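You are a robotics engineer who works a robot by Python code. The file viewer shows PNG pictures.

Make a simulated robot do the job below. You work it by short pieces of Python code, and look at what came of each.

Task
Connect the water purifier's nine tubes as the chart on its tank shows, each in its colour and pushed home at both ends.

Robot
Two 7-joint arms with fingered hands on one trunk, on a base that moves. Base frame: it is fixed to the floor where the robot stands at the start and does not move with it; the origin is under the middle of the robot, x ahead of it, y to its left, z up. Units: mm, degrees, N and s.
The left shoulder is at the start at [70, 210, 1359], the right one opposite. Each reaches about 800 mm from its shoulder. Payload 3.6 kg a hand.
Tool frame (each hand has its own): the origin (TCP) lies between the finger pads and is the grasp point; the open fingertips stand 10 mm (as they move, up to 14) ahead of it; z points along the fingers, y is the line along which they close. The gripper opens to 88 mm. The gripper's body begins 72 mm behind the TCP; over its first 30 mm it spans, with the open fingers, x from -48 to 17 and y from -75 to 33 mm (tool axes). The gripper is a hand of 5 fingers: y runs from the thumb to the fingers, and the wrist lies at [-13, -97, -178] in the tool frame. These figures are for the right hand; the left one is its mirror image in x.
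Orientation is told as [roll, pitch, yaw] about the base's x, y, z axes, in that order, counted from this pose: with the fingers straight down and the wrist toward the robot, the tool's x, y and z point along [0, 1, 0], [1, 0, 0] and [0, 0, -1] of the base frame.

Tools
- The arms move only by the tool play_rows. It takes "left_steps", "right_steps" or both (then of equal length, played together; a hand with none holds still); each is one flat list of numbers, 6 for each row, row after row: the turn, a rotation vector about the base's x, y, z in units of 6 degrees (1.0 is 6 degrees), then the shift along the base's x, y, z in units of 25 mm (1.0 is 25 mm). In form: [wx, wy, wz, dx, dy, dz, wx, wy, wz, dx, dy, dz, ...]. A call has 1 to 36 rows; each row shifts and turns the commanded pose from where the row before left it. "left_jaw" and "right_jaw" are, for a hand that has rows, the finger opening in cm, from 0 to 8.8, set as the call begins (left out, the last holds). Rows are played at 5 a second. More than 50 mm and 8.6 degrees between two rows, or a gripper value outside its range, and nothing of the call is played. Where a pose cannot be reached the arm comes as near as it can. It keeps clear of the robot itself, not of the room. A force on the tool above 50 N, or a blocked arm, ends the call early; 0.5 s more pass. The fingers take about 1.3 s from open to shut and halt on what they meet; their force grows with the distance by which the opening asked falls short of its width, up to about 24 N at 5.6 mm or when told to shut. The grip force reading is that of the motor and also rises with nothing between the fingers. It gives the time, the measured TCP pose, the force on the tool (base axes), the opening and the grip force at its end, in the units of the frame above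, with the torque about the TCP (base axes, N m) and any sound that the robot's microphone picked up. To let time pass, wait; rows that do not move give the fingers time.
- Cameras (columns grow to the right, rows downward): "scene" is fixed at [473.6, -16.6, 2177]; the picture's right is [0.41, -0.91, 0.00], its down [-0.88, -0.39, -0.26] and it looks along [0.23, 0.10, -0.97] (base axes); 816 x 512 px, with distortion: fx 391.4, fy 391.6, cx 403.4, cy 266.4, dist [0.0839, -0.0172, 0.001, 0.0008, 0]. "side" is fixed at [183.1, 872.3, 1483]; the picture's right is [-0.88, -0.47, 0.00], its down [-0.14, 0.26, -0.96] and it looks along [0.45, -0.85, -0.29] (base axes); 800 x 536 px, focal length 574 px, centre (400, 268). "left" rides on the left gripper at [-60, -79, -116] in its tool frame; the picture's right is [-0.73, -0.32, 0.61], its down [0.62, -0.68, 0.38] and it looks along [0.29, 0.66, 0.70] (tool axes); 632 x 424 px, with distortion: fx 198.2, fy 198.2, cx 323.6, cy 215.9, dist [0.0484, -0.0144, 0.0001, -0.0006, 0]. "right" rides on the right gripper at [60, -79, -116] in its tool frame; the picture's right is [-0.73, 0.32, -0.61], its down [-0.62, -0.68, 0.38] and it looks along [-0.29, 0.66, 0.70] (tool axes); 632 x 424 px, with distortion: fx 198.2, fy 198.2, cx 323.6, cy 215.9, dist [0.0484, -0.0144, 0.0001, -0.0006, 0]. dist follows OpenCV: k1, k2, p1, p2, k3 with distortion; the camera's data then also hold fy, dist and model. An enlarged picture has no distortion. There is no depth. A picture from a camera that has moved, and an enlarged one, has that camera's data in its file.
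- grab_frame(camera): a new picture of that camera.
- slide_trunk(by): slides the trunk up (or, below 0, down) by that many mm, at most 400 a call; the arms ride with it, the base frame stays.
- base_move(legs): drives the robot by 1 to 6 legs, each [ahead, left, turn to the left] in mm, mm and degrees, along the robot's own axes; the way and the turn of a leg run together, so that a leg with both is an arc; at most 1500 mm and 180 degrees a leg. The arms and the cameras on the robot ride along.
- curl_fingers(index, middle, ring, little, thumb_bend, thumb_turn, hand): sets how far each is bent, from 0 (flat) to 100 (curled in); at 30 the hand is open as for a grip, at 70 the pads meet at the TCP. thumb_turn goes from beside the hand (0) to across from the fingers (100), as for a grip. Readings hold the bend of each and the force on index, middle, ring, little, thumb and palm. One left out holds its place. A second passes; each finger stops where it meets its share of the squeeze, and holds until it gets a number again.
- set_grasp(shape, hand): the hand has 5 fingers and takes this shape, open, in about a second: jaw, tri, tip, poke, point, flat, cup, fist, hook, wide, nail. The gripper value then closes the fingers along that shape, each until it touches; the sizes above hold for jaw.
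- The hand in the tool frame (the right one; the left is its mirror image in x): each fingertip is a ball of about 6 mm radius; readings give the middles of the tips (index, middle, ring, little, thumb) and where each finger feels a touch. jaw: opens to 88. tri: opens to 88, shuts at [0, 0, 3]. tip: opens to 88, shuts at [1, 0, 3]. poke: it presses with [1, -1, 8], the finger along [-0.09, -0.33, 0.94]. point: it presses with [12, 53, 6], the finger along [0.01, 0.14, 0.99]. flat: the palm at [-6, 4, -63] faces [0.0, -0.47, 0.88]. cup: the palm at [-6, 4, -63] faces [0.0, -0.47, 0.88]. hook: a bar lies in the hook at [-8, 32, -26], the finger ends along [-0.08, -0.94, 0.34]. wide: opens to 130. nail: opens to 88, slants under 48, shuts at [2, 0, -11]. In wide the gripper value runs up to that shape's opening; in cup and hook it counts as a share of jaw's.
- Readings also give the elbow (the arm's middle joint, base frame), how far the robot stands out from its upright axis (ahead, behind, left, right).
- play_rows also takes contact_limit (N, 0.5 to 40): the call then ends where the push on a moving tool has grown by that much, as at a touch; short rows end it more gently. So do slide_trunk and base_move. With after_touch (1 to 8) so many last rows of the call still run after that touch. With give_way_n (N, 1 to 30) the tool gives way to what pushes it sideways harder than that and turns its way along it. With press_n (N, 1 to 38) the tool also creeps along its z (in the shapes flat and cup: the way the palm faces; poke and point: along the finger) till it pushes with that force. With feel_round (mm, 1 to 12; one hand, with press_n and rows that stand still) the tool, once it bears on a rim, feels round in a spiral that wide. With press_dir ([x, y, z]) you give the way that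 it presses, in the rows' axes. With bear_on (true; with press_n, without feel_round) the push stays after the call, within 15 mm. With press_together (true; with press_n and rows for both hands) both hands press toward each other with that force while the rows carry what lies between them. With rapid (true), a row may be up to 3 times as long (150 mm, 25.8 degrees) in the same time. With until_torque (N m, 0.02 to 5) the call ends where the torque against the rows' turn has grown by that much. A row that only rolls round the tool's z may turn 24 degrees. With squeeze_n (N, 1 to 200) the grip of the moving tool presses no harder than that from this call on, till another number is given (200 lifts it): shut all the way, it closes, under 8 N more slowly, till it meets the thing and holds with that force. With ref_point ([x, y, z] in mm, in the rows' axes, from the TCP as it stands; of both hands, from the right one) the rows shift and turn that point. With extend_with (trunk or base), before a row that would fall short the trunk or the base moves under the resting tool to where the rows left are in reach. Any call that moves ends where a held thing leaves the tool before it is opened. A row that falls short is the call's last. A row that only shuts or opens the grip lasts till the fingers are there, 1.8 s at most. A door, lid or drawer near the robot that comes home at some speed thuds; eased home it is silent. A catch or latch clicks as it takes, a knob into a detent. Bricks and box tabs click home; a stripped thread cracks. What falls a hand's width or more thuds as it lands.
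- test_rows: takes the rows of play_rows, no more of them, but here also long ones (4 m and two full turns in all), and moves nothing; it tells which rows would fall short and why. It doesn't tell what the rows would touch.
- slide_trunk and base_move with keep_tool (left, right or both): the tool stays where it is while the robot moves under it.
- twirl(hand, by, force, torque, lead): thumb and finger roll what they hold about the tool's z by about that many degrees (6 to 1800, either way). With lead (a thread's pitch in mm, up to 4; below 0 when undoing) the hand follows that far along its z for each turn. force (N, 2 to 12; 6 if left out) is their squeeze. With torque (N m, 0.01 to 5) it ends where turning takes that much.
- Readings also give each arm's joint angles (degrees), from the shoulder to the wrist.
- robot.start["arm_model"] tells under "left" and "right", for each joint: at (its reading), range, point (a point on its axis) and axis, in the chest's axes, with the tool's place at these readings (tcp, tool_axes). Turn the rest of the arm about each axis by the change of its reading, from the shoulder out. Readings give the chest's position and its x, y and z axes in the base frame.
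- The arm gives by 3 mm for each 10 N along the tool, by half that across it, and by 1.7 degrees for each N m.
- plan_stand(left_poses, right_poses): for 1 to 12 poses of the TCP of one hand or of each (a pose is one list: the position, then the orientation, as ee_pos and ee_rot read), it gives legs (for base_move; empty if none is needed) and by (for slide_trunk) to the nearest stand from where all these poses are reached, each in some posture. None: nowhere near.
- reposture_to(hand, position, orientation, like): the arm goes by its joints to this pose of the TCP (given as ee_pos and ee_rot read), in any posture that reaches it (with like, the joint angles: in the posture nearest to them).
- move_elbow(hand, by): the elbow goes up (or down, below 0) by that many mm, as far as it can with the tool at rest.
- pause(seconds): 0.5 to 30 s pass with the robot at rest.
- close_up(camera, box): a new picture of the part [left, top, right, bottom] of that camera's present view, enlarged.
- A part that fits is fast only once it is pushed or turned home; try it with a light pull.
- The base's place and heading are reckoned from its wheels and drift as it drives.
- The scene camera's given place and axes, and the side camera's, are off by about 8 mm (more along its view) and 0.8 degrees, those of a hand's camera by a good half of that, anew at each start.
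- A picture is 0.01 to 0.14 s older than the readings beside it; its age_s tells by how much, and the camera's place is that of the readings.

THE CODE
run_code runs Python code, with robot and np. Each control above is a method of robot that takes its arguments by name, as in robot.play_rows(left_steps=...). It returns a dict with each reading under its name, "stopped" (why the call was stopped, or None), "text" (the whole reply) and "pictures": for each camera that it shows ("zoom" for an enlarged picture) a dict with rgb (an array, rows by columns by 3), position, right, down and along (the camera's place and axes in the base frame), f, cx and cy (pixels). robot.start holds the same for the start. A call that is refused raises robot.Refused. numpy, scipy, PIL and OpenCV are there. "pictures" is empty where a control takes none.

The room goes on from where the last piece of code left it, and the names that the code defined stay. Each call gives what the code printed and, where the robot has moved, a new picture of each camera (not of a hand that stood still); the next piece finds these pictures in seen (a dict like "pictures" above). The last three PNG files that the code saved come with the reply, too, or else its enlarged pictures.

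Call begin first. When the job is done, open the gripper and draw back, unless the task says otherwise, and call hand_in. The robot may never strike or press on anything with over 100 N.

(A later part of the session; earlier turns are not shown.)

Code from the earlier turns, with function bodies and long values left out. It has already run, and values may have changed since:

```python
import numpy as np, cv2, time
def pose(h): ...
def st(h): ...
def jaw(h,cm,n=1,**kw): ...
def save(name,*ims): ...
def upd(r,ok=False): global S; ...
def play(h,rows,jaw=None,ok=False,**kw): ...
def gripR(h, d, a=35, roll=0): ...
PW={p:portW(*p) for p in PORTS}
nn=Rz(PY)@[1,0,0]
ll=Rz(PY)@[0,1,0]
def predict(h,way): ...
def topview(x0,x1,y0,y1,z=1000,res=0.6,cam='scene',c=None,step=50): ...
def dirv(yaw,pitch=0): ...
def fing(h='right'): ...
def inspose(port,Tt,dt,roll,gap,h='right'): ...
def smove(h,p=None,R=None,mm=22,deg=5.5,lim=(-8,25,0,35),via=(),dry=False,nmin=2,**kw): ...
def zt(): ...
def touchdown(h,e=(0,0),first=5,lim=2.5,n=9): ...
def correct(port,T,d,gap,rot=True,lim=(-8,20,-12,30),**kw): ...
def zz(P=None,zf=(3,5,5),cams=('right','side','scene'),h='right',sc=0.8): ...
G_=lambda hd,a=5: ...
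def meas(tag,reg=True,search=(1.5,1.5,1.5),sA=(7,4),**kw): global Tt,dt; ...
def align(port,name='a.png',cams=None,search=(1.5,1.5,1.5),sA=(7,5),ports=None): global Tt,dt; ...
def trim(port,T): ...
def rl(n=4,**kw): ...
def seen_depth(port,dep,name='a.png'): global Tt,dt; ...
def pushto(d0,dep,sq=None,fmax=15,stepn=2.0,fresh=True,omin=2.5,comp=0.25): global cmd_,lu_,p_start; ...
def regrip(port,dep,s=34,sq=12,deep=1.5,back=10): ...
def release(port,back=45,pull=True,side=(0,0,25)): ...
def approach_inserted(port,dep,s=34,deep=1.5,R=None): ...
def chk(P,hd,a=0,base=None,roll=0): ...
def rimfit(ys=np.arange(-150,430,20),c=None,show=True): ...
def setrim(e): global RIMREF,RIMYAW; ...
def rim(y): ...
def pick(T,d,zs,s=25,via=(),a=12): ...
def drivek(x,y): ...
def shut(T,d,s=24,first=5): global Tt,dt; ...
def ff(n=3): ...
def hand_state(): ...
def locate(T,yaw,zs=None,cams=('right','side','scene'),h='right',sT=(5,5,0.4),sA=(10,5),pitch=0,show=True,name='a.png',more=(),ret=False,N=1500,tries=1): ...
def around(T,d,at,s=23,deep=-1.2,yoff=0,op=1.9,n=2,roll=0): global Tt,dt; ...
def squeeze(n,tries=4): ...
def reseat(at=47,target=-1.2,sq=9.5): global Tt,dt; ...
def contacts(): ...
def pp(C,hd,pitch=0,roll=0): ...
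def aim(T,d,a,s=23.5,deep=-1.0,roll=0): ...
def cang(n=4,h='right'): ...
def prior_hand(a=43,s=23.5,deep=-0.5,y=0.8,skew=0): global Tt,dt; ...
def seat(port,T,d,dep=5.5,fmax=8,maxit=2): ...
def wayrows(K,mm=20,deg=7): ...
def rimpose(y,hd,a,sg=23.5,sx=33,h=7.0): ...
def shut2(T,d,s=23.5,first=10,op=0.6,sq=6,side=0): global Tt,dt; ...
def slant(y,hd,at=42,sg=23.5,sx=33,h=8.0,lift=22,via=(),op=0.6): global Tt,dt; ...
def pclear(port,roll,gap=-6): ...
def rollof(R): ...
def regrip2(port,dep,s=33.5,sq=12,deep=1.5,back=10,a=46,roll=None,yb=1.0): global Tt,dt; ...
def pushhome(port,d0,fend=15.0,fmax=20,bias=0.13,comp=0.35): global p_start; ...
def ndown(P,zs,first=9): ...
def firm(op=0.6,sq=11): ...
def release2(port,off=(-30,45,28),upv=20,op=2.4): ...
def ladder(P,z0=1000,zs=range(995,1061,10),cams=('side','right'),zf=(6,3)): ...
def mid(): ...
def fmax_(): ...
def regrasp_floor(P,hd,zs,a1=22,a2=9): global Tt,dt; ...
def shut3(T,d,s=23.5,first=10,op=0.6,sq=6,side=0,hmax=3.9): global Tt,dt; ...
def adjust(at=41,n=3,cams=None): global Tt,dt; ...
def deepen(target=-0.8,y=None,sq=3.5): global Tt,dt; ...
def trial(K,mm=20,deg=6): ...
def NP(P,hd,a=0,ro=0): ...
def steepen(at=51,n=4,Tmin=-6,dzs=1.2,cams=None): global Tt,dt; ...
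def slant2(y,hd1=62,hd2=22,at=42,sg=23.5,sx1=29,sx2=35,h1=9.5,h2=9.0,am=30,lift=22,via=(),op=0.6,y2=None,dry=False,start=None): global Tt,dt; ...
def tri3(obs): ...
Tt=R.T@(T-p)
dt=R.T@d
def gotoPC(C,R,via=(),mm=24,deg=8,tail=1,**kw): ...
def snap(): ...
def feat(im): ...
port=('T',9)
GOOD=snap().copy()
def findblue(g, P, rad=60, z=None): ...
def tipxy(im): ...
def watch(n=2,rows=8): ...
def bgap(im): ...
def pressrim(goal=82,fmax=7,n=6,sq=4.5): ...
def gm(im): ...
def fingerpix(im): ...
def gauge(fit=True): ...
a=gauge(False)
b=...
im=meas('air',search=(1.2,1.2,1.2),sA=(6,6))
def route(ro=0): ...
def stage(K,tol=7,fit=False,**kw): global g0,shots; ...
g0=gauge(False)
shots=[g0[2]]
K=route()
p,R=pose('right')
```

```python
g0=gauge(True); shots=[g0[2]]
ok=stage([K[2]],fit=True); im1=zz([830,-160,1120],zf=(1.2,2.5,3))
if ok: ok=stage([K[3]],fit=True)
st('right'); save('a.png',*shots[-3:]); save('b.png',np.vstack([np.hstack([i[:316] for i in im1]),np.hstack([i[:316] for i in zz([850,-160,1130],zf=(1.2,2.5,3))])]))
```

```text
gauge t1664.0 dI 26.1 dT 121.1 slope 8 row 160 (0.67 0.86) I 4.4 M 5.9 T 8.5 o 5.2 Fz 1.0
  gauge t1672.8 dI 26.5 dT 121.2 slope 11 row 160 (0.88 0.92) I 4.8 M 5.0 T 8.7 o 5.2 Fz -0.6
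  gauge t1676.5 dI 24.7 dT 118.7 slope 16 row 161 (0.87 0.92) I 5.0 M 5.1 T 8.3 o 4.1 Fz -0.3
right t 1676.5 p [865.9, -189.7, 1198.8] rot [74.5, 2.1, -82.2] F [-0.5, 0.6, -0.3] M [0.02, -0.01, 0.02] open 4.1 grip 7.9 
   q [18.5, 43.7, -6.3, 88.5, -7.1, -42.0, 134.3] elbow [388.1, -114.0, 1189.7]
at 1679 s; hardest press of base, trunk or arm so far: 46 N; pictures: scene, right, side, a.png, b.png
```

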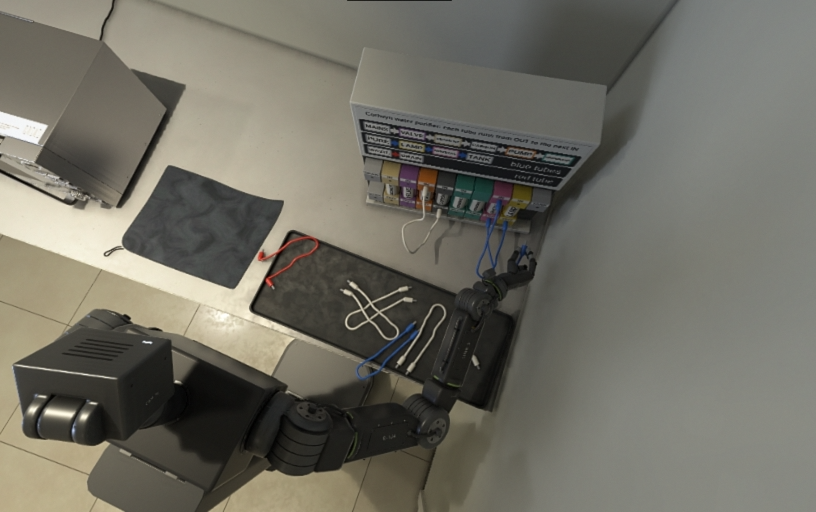

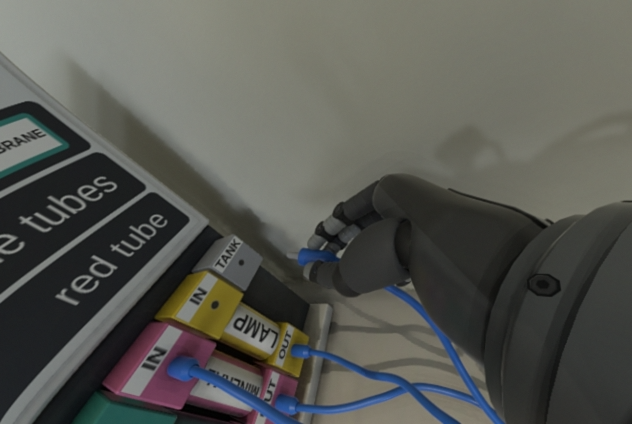

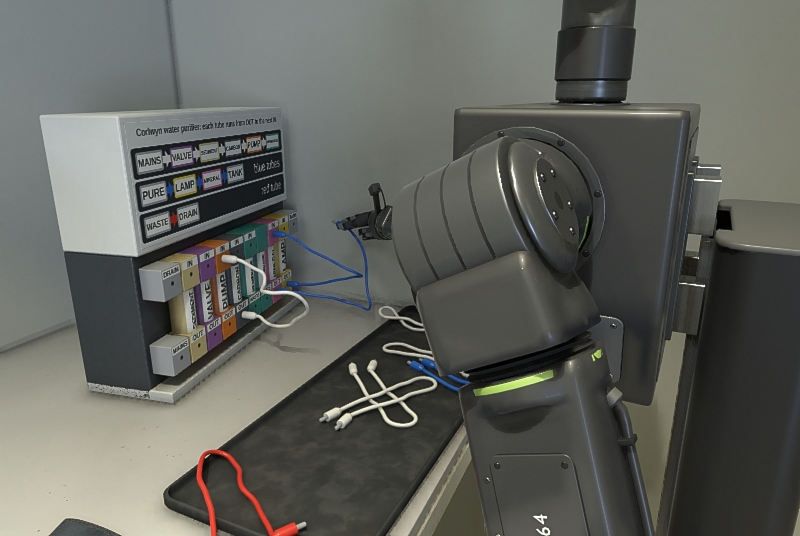

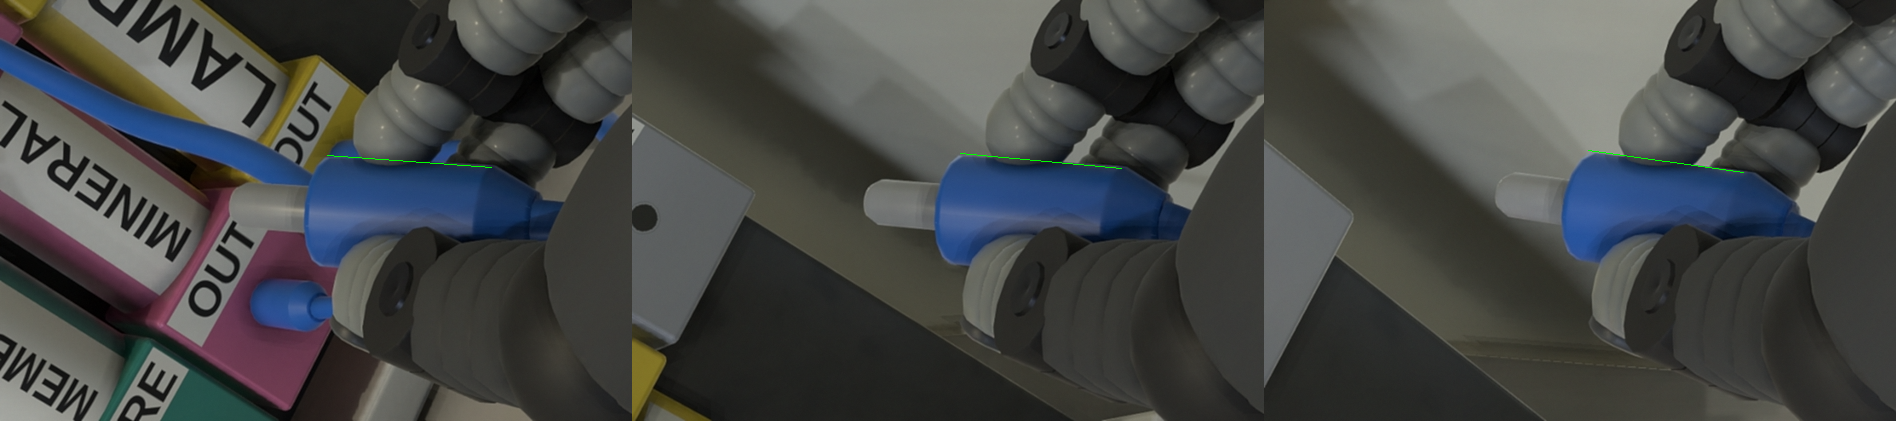

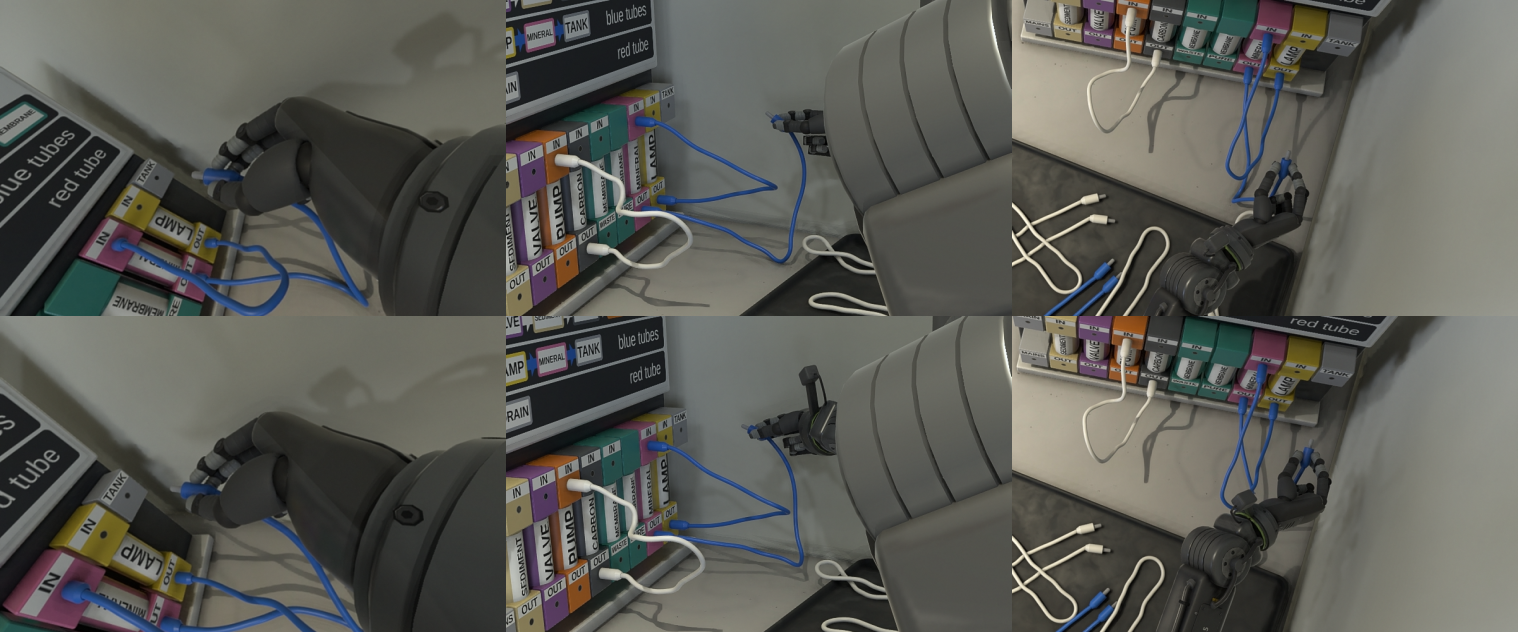

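```python
prior_hand(54,26,-1,0,3)
im=meas('air',search=(1.4,1.4,1.3),sA=(9,9)); save('b.png',im,)
K=[pp((925,-195,1193),13,10,0),inspose(port,Tt,dt,0,18),inspose(port,Tt,dt,0,-14)]
print(trial([pose('right')]+K),pclear(port,0),pclear(port,-10)); cang(2); contacts()
```

```text
reloc [('T8', 0.97), ('T9', 0.99)] change [-0.34 -1.25 -0.34 -0.  ] rms 0.01
air t 1676.5 grip 7.9 [5.0, 5.1, 0.1, 0.1, 8.3, 0.1]
fit T [ 893.47 -187.66 1206.42] d [0.92 0.11 0.39] yaw 6.8 pitch 22.8 ['right 32/35/71', 'side 36/46/73', 'scene 26/35/77']
  in hand: tip [14.77  1.44 24.53] a 51.7 skew 0.1 s 26.2 y 1.4 deep -1.9
(7, 'every row is in reach') [188.18 141.03   8.35  31.87] [189.52 141.03   8.35  34.69]
  contact angles I 18 M -23 T 12 I 4.3 M 5.0 T 8.6 o 5.0 y [  9.8   9.3 -10.7]
  tips: I s21.4 y8.4 up6.7 r10.8 ang39 | M s29.8 y7.9 up-3.7 r8.7 ang-25 | R s84.4 y-5.3 up21.9 r22.6 ang76 | L s94.7 y-6.5 up16.3 r17.6 ang68 | T s25.0 y-12.1 up2.9 r12.4 ang14
  touch: s20.9 y4.4 up5.6 ang52 | s29.4 y4.0 up-3.0 ang-37 | s26.4 y-8.2 up2.4 ang16
at 1687 s; hardest press of base, trunk or arm so far: 46 N; pictures: scene, side, b.png
```

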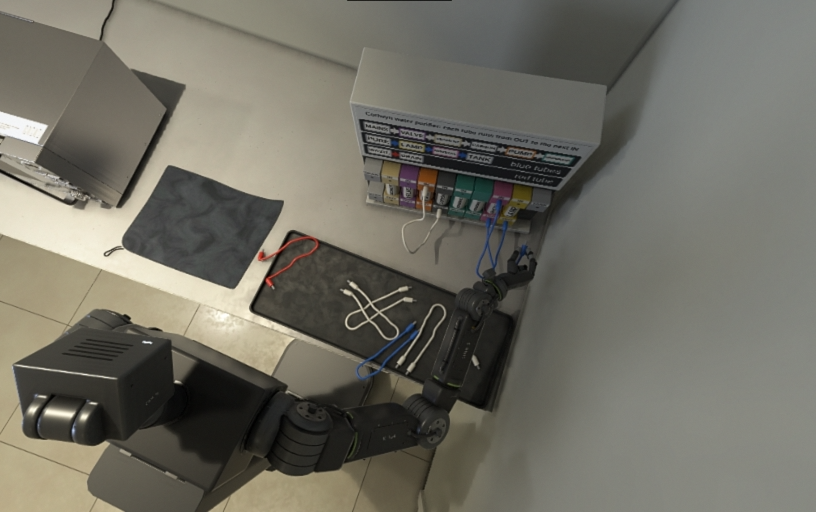

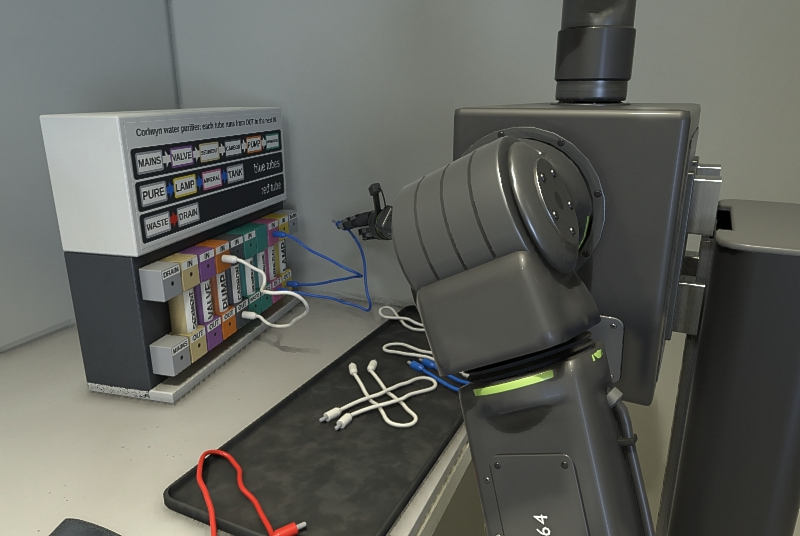

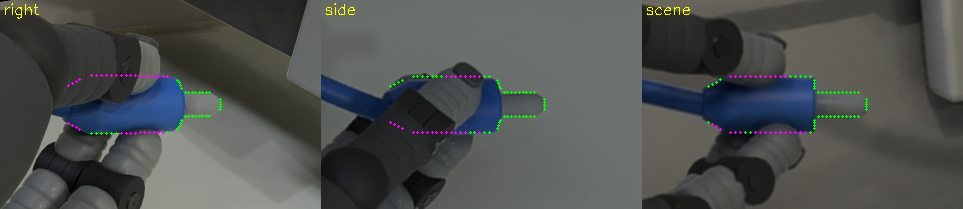

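```python
LIM=(-8,20,-12,22)
smove('right',*inspose(port,Tt,dt,-8,14),via=[pp((925,-193,1193),12,10,-5)],mm=18,lim=LIM); print(ff())
T,d=align(port,sA=(8,8),search=(1.3,1.3,1.2))
```

```text
I 4.0 M 8.3 T 10.8 o 4.8
reloc [('T9', 0.98), ('T8', 0.98)] change [0.9  1.26 1.37 0.01] rms 0.01
fit T [ 987.53 -189.27 1188.99] d [1.   0.09 0.03] yaw 4.9 pitch 1.9 ['right 28/36/71', 'side 30/30/69', 'scene 41/41/71']
  in hand: tip [16.57  3.53 26.28] a 50.9 skew 7.6 s 28.9 y -0.3 deep -1.9
  tip vs hole: gap 13.2 left -2.94 up -1.45 | nose left -7.3 up 1.9 deg
at 1695 s; hardest press of base, trunk or arm so far: 46 N; pictures: scene, right, side, a.png
```

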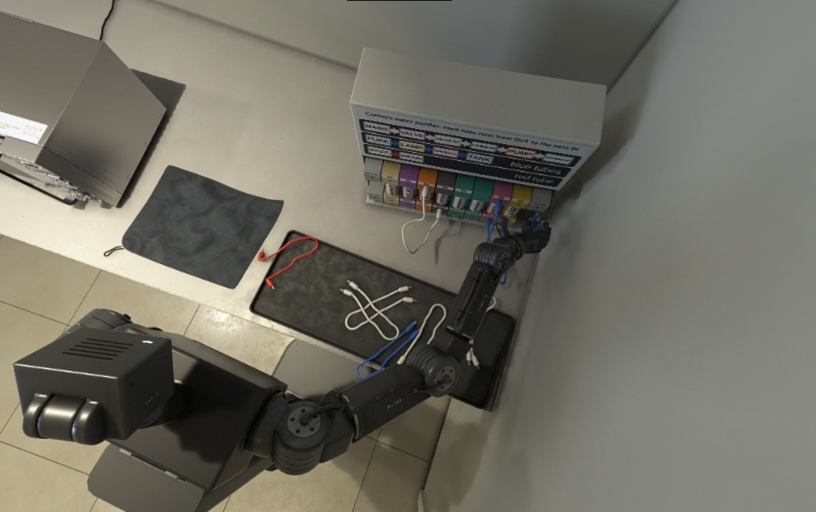

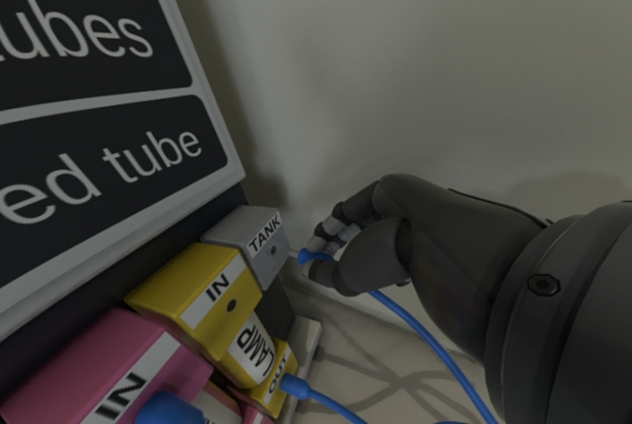

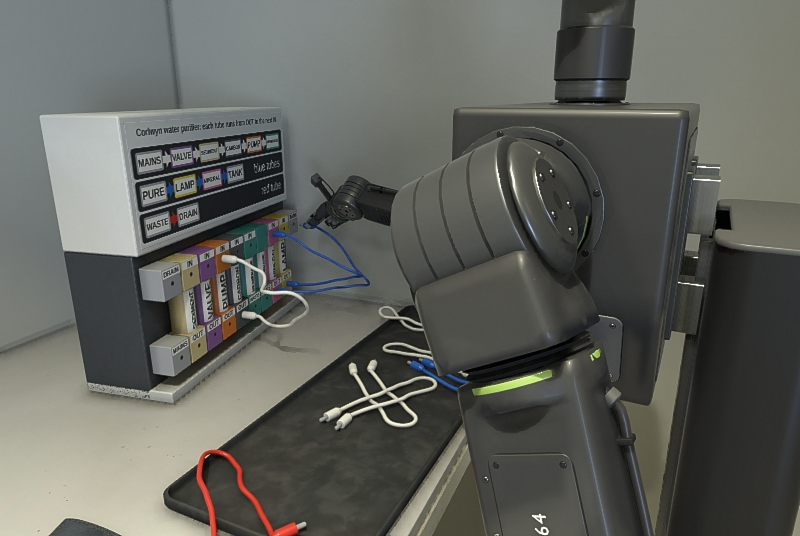

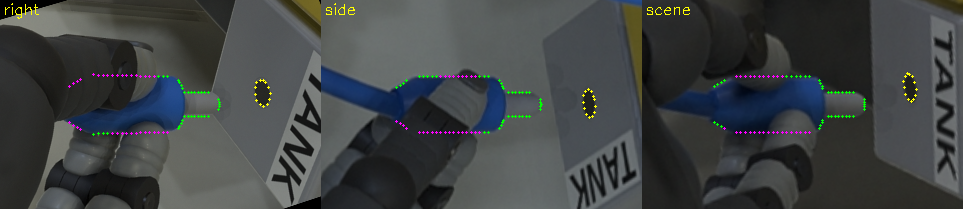

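```python
LIM=(-8,20,-12,16)
correct(port,T,d,3.5,lim=LIM); print(ff())
T,d=align(port,sA=(5,5),search=(1,1,1)); e=T-PW[port]
if np.degrees(np.arccos(d@nn))<8 and np.hypot(e@ll,e[2])<3.5:
    g=trim(port,T); res=pushto(-g,6.3,fmax=8); T,d=seen_depth(port,6.3,name='b.png'); print(res,ff())
```

```text
>> stopped in row 1 (right hand): the held thing left the tool; the commanded pose is now the measured one
Traceback (most recent call last):
  File "code76", line 4, in correct
    return smove('right',PW[port]-nn*gap+Rc@(p-T),Rc@R,mm=12,deg=4,lim=lim,**kw)
  File "code66", line 18, in smove
    r=play(h,rows,**kw); guard(h); p1,R1=pose(h); e=np.linalg.norm(p1-p); ea=ang(R1,R)
  File "code9", line 17, in play
    r=upd(robot.play_rows(**a,**kw),ok)
  File "code9", line 11, in upd
    if (r.get('stopped') and not ok) or bad: raise Halt(str(r.get('stopped')))
                                             ^^^^^^^^^^^^^^^^^^^^^^^^^^^^^^^^^
Halt: stopped in row 1 (right hand): the held thing left the tool; the commanded pose is now the measured one
at 1700 s; hardest press of base, trunk or arm so far: 46 N; pictures: scene, right, side
```

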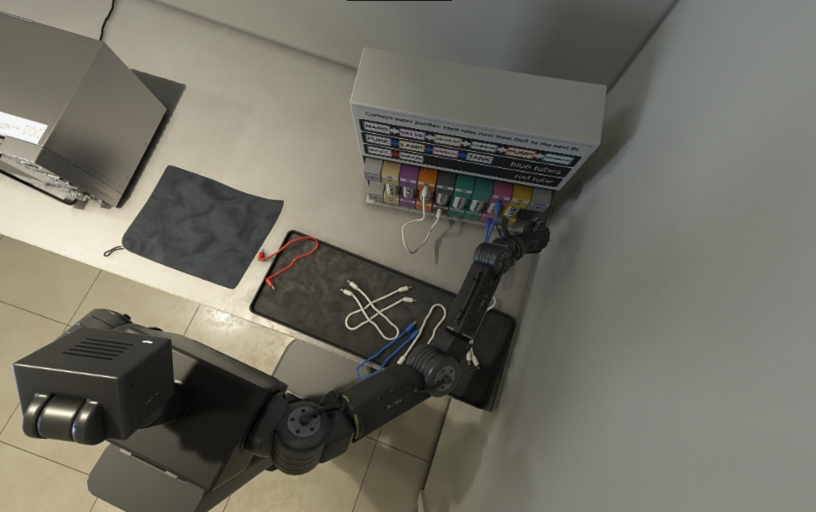

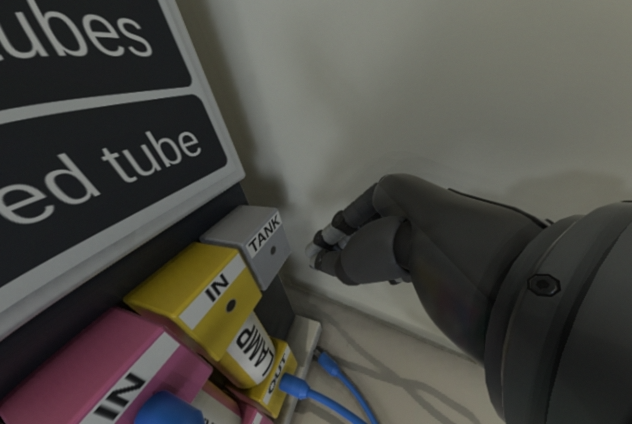

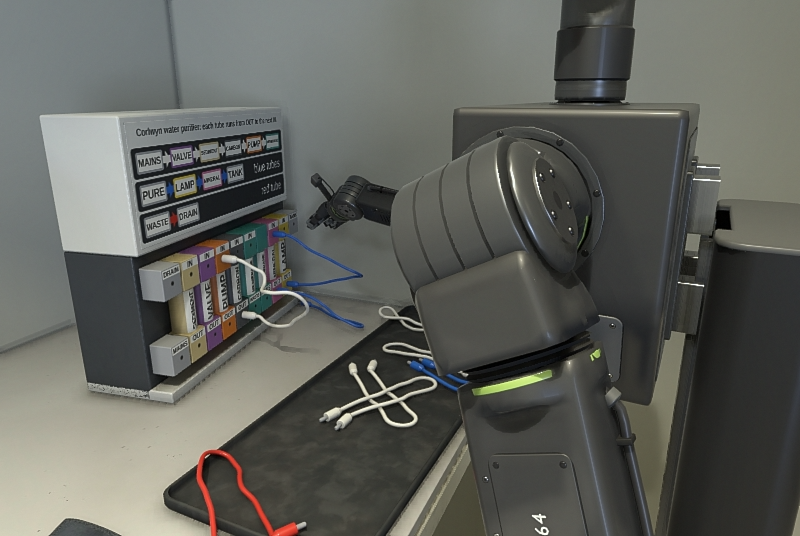

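```python
p,R=pose('right')
smove('right',np.array([800,-60,1190.]),G_(35,30),via=[(p+[-45,5,10],R),(np.array([850,-140,1225.]),G_(20,42))],lim=LIM,jaw=2.0); rl()
save('a.png',topview(700,1040,-290,60,z=994,res=0.5),*zz([900,-170,1000],zf=(2,5),cams=('right','side'),sc=1.0))
```

```text
reloc [('T4', 0.83), ('T8', 0.98), ('B5', 0.96)] change [-0.08 -1.12 -1.61 -0.03] rms 0.07
at 1705 s; hardest press of base, trunk or arm so far: 46 N; pictures: scene, right, side, a.png
```

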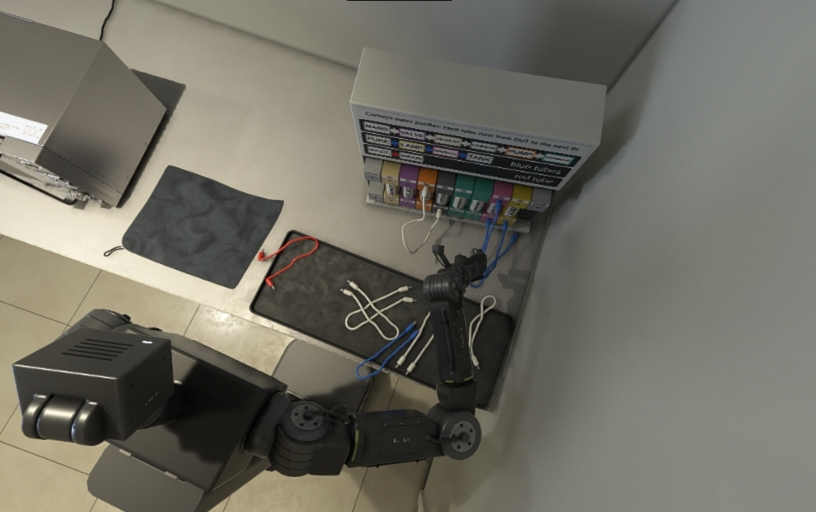

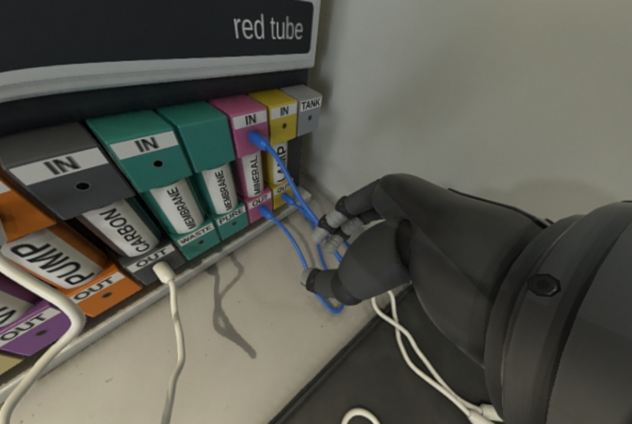

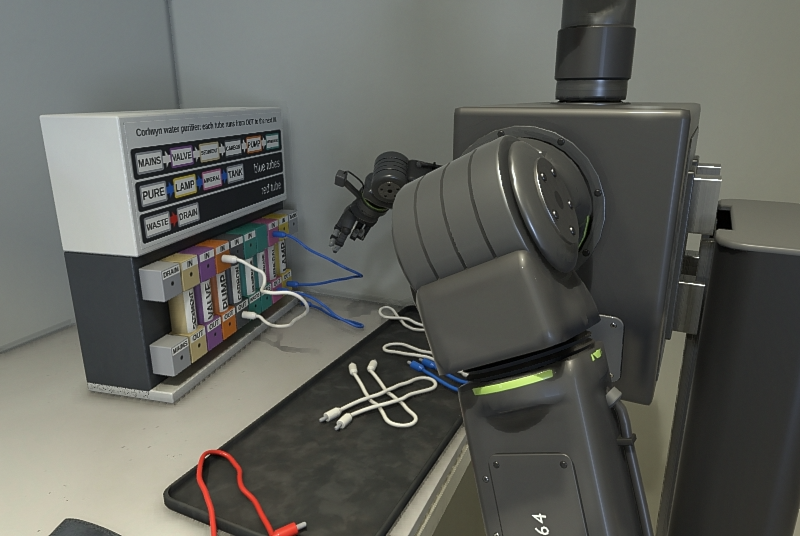

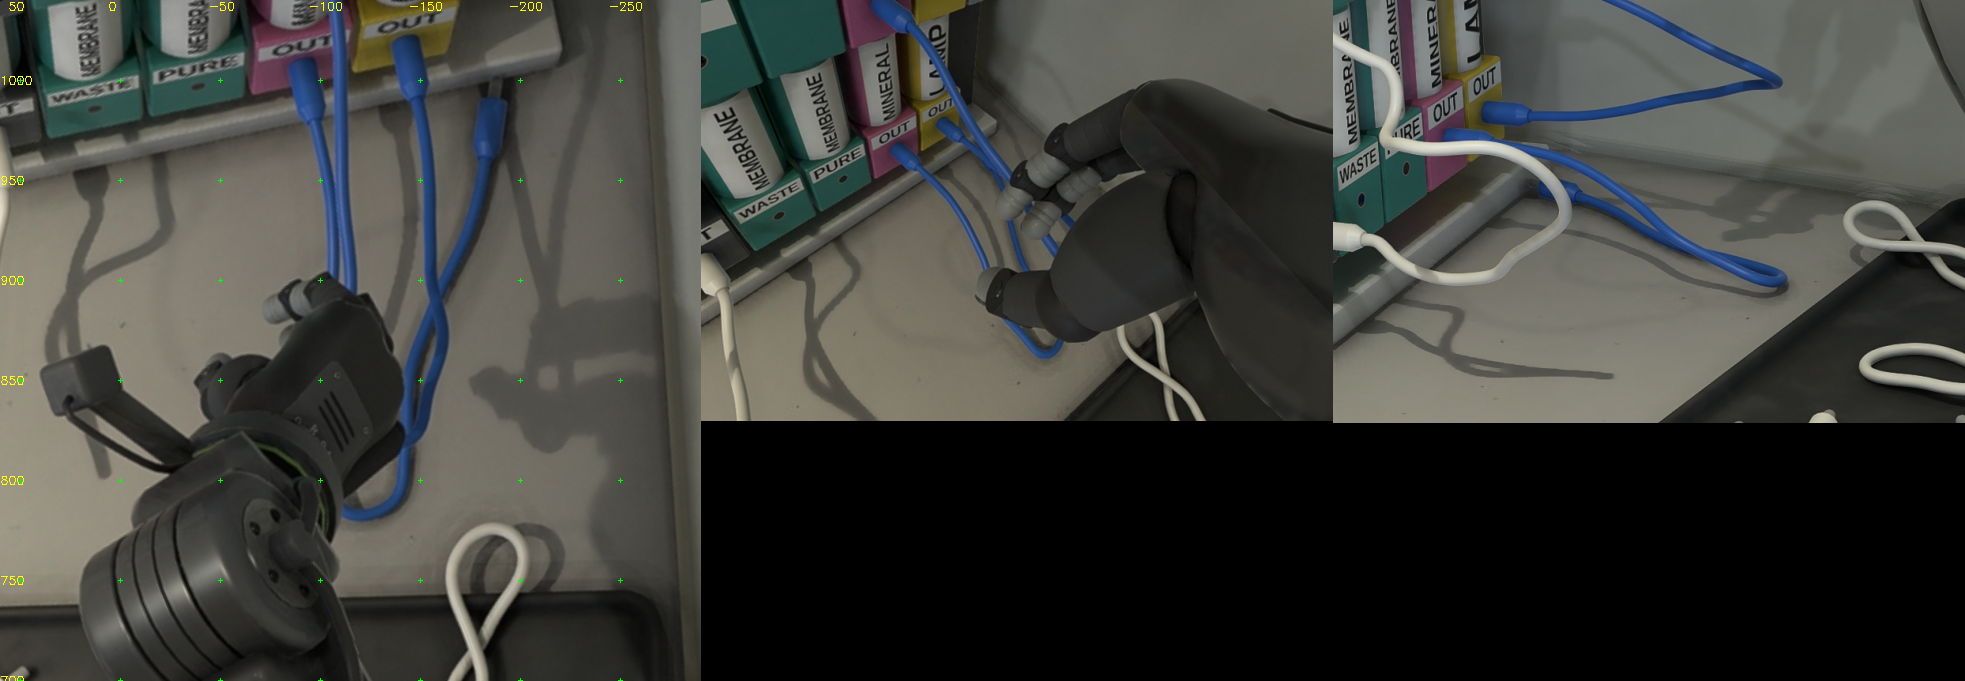

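```python
upd(robot.set_grasp(shape='poke',hand='right')); PK=np.array([1,-1,8.])
Rk=gripR('right',dirv(75),5,-22)
def PKp(P,R=None): R=Rk if R is None else R; return np.array(P,float)-R@PK,R
K=[PKp((740,-120,1120)),PKp((770,-160,1050)),PKp((800,-165,1012)),PKp((815,-50,1012))]
print(trial([pose('right')]+K),predict('right',K))
smove('right',*K[0],lim=LIM); rl()
save('a.png',topview(700,1040,-290,60,z=992,res=0.5),*zz([800,-130,1000],zf=(2,5),cams=('right','side'),sc=1.0))
```

```text
(22, 'every row is in reach') (array([ 23.1 ,  76.44, 130.8 ,  42.73]), np.float64(31.238197706360992), array([ 23.06,  52.53, -42.2 ,  91.29,   1.67, -38.47,  71.74]), array([ 388.34, -136.38, 1217.41]))
reloc [('T5', 0.94), ('B5', 0.96), ('B6', 0.97), ('T8', 0.98)] change [ 0.53 -0.19  1.26  0.06] rms 0.10
at 1709 s; hardest press of base, trunk or arm so far: 46 N; pictures: scene, right, side, a.png
```

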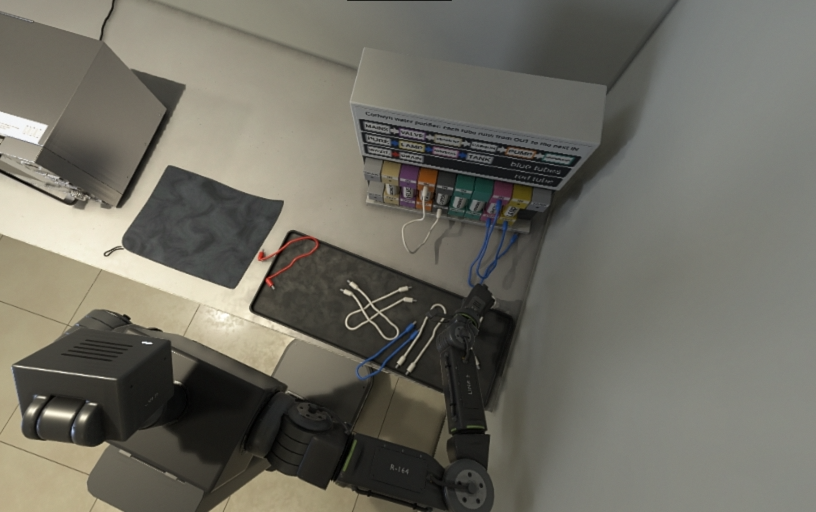

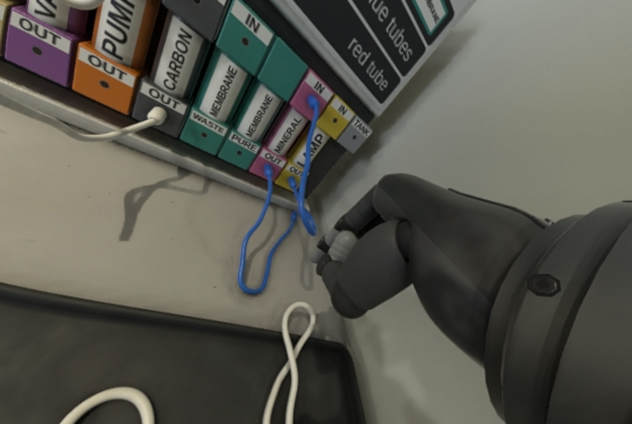

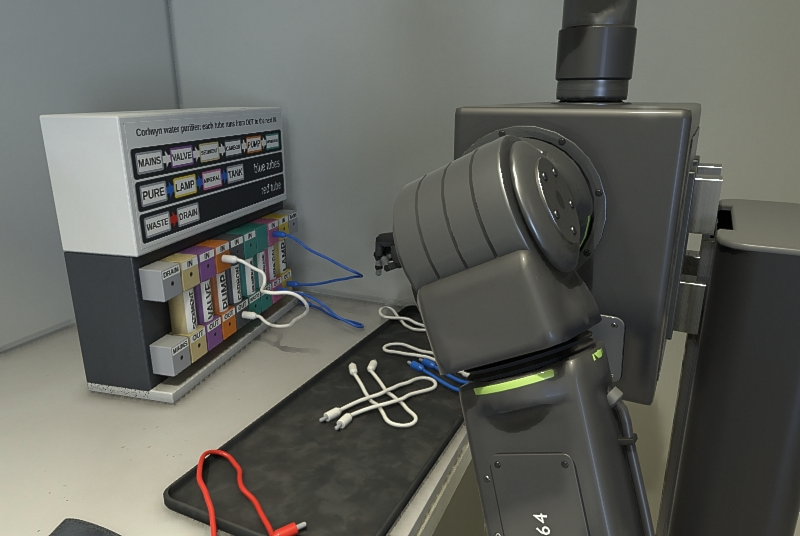

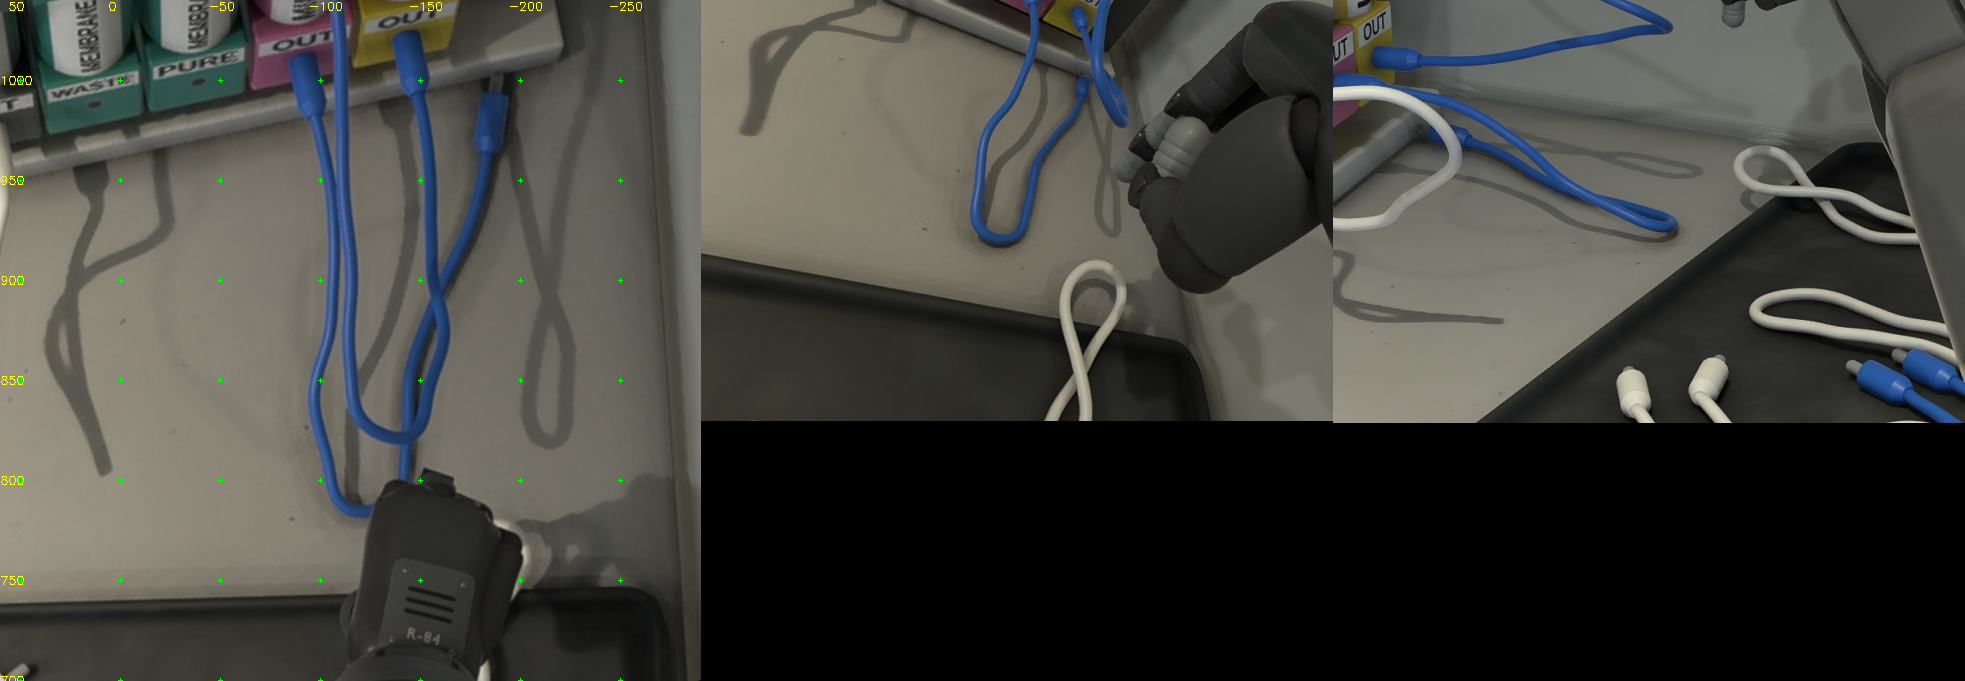

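```python
Rk=gripR('right',dirv(75),3,-16)
smove('right',*PKp((803,-160,zt()+14)),via=[PKp((772,-155,1060)),PKp((798,-160,1022))],mm=16,lim=LIM,contact_limit=4)
touchdown('right',(0,0),first=6,lim=2.5); fing(); p,R=pose('right'); z0=(p+R@PK)[2]+1.5; print(p+R@PK)
smove('right',*PKp((822,-45,z0)),via=[PKp((803,-158,z0)),PKp((808,-100,z0))],mm=10,lim=(-12,20,-12,22),contact_limit=5,ok=True)
im=zz([830,-60,1000],zf=(2,4,4))
smove('right',pose('right')[0]+[-25,-6,90],via=[(pose('right')[0]+[0,-8,12],Rk)],mm=15,lim=(-12,20,-12,22)); rl()
save('b.png',*im); save('a.png',topview(700,1040,-250,120,z=992,res=0.5),*zz([830,-60,1000],zf=(1.5,4),cams=('right','side'),sc=1.0))
```

```text
>> stopped in row 9 (right hand): the force on the tool changed by as much as was asked; the commanded pose now lies on the row's line, as far along as the tool got
  tips [[1.5, -0.2, 3.3], [-5.9, -4.0, -38.6], [5.5, -1.8, -34.1]] touch [[1.6, 0.1, 8.7]] f [0.6, 0.0, 0.0, 0.0, 0.0, 0.0] open 0.1 grip 0.0 t 1717.8
[ 801.71 -159.21  990.31]
reloc [('T5', 0.92), ('B3', 0.98), ('B5', 0.95), ('B2', 0.94)] change [-0.79 -0.13 -1.69  0.03] rms 0.03
at 1726 s; hardest press of base, trunk or arm so far: 46 N; pictures: scene, right, side, b.png
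```

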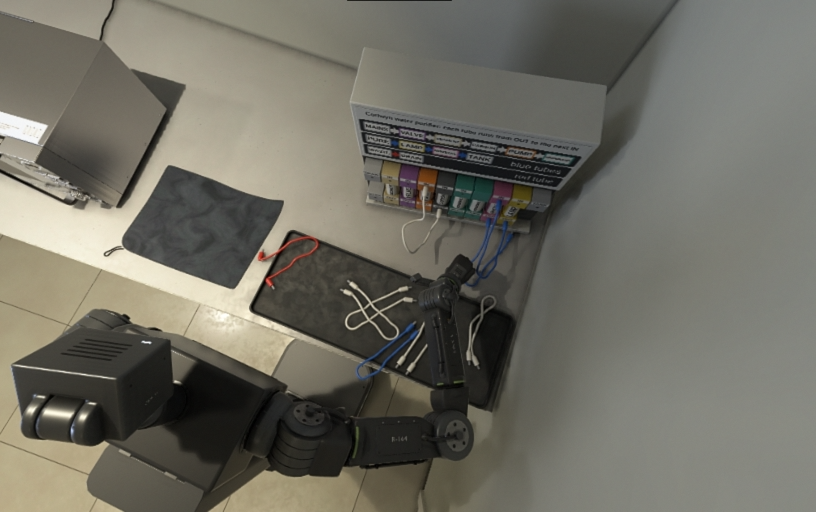

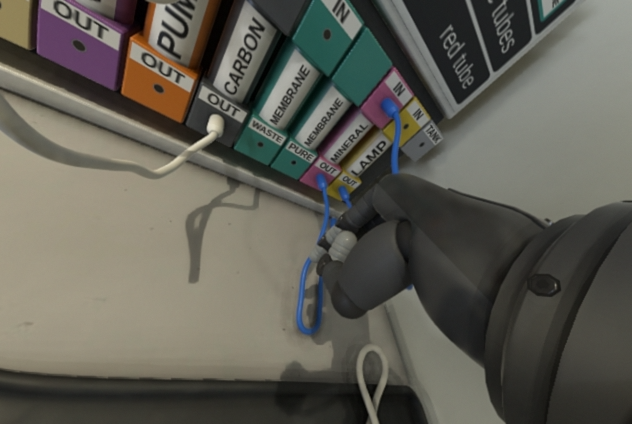

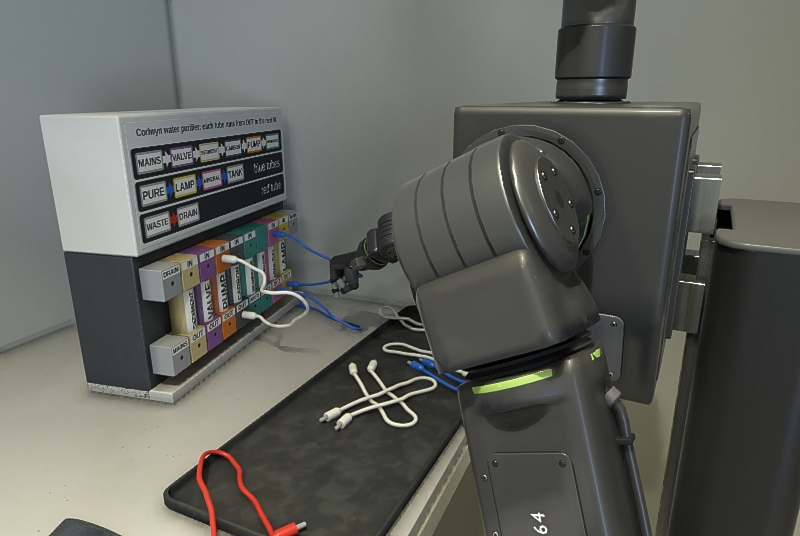

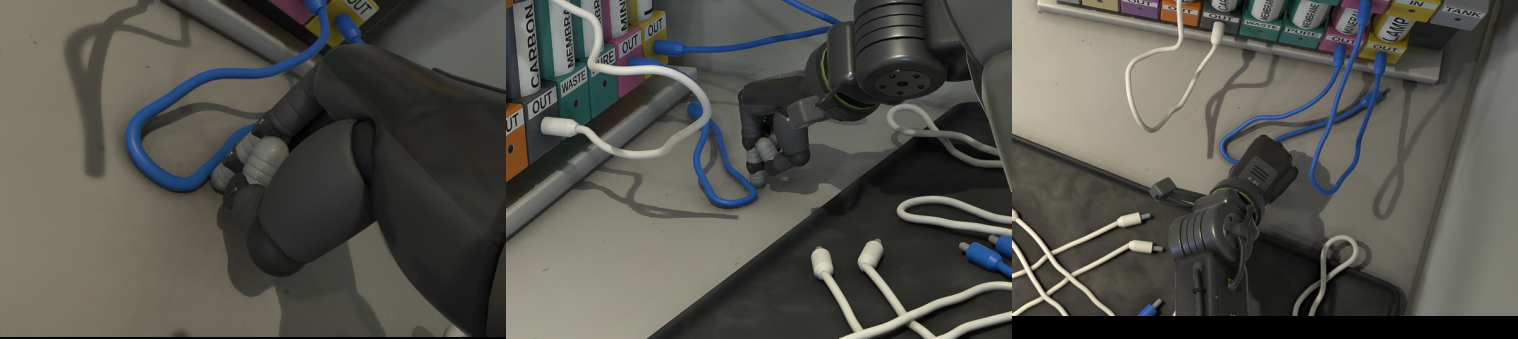

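```python
p,R=pose('right')
for hd,a in ((170,-20),(160,-15),(150,-20),(140,-20),(170,0)):
    K=[NP((740,-60,1120),110,0),NP((740,-100,1080),hd,a),NP((793,-107,996),hd,a)]
    print(hd,a,trial([(p,R)]+K),predict('right',K))
```

```text
170 -20 (23, 'every row is in reach') (array([-11.61,  71.3 , 141.97,  39.87]), np.float64(18.154517616694562), array([  46.38,   45.91,  -48.44,   41.93,  108.39,  -62.85, -115.44]), array([ 469.05, -111.37, 1252.13]))
160 -15 (21, 'every row is in reach') (array([-11.88,  72.93, 136.67,  46.64]), np.float64(22.053779850888375), array([  45.77,   47.16,  -49.41,   45.5 ,  105.97,  -58.95, -101.15]), array([ 464.15, -116.02, 1252.94]))
150 -20 (20, 'every row is in reach') (array([-11.61,  71.3 , 138.23,  55.84]), np.float64(33.806583207846714), array([ 39.71,  53.37, -50.71,  60.13, 102.42, -43.17, -86.72]), array([ 432.26, -138.52, 1253.21]))
140 -20 (18, 'every row is in reach') (array([-11.61,  71.3 , 138.09,  54.41]), np.float64(33.806583207846714), array([ 38.75,  55.85, -53.5 ,  66.47,  93.25, -35.14, -67.79]), array([ 422.92, -146.42, 1257.56]))
170 0 (23, 'right hand would fall short: row 22, 23 (row 22: joint 6 at its end (1 is at the shoulder); short by 13.0 mm a') (array([-12.1 ,  72.8 , 125.89,  26.39]), np.float64(1.0), array([  61.77,   39.07,  -75.97,   23.53,  122.64,  -75.65, -109.45]), array([ 519.14,  -78.2 , 1281.4 ]))
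at 1726 s; hardest press of base, trunk or arm so far: 46 N; pictures: scene, side
```

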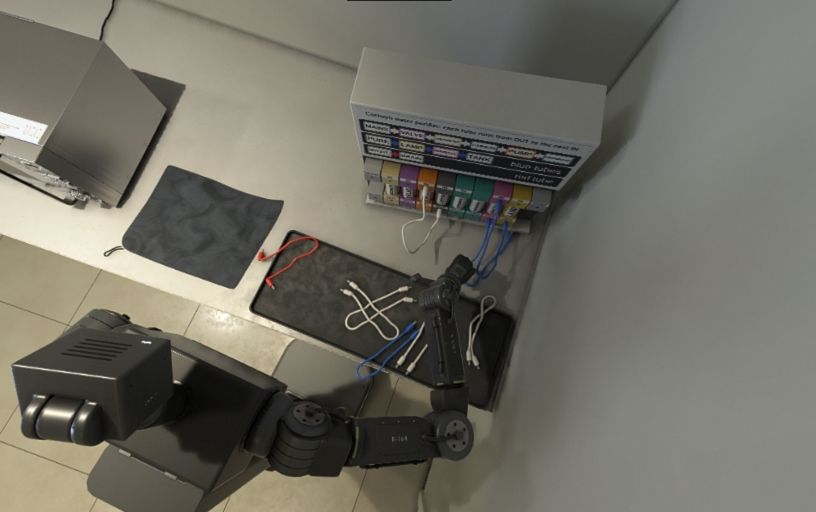

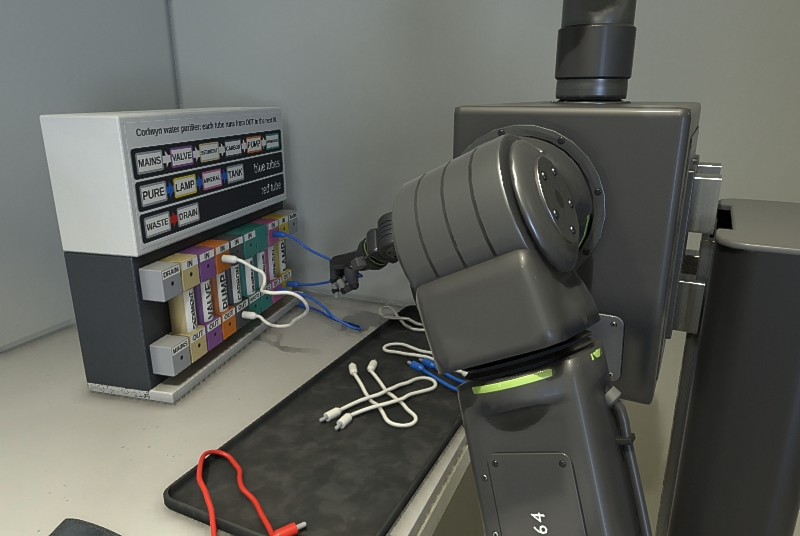

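```python
upd(robot.set_grasp(shape='nail',hand='right')); jaw('right',1.8,2)
LIM2=(-14,20,-12,22)
smove('right',*NP((755,-85,1055),170,-20),via=[NP((745,-55,1100),110,-5),NP((740,-75,1085),160,-18)],lim=LIM2); rl()
save('a.png',topview(720,920,-200,0,z=1000,res=0.35),*zz([800,-100,1000],zf=(2.5,6),cams=('right','side'),sc=1.0))
```

```text
reloc [('T2', 0.98), ('T1', 0.98), ('B1', 0.99), ('T0', 0.99)] change [ 0.35  1.1   1.13 -0.06] rms 0.06
at 1734 s; hardest press of base, trunk or arm so far: 46 N; pictures: scene, right, side, a.png
```

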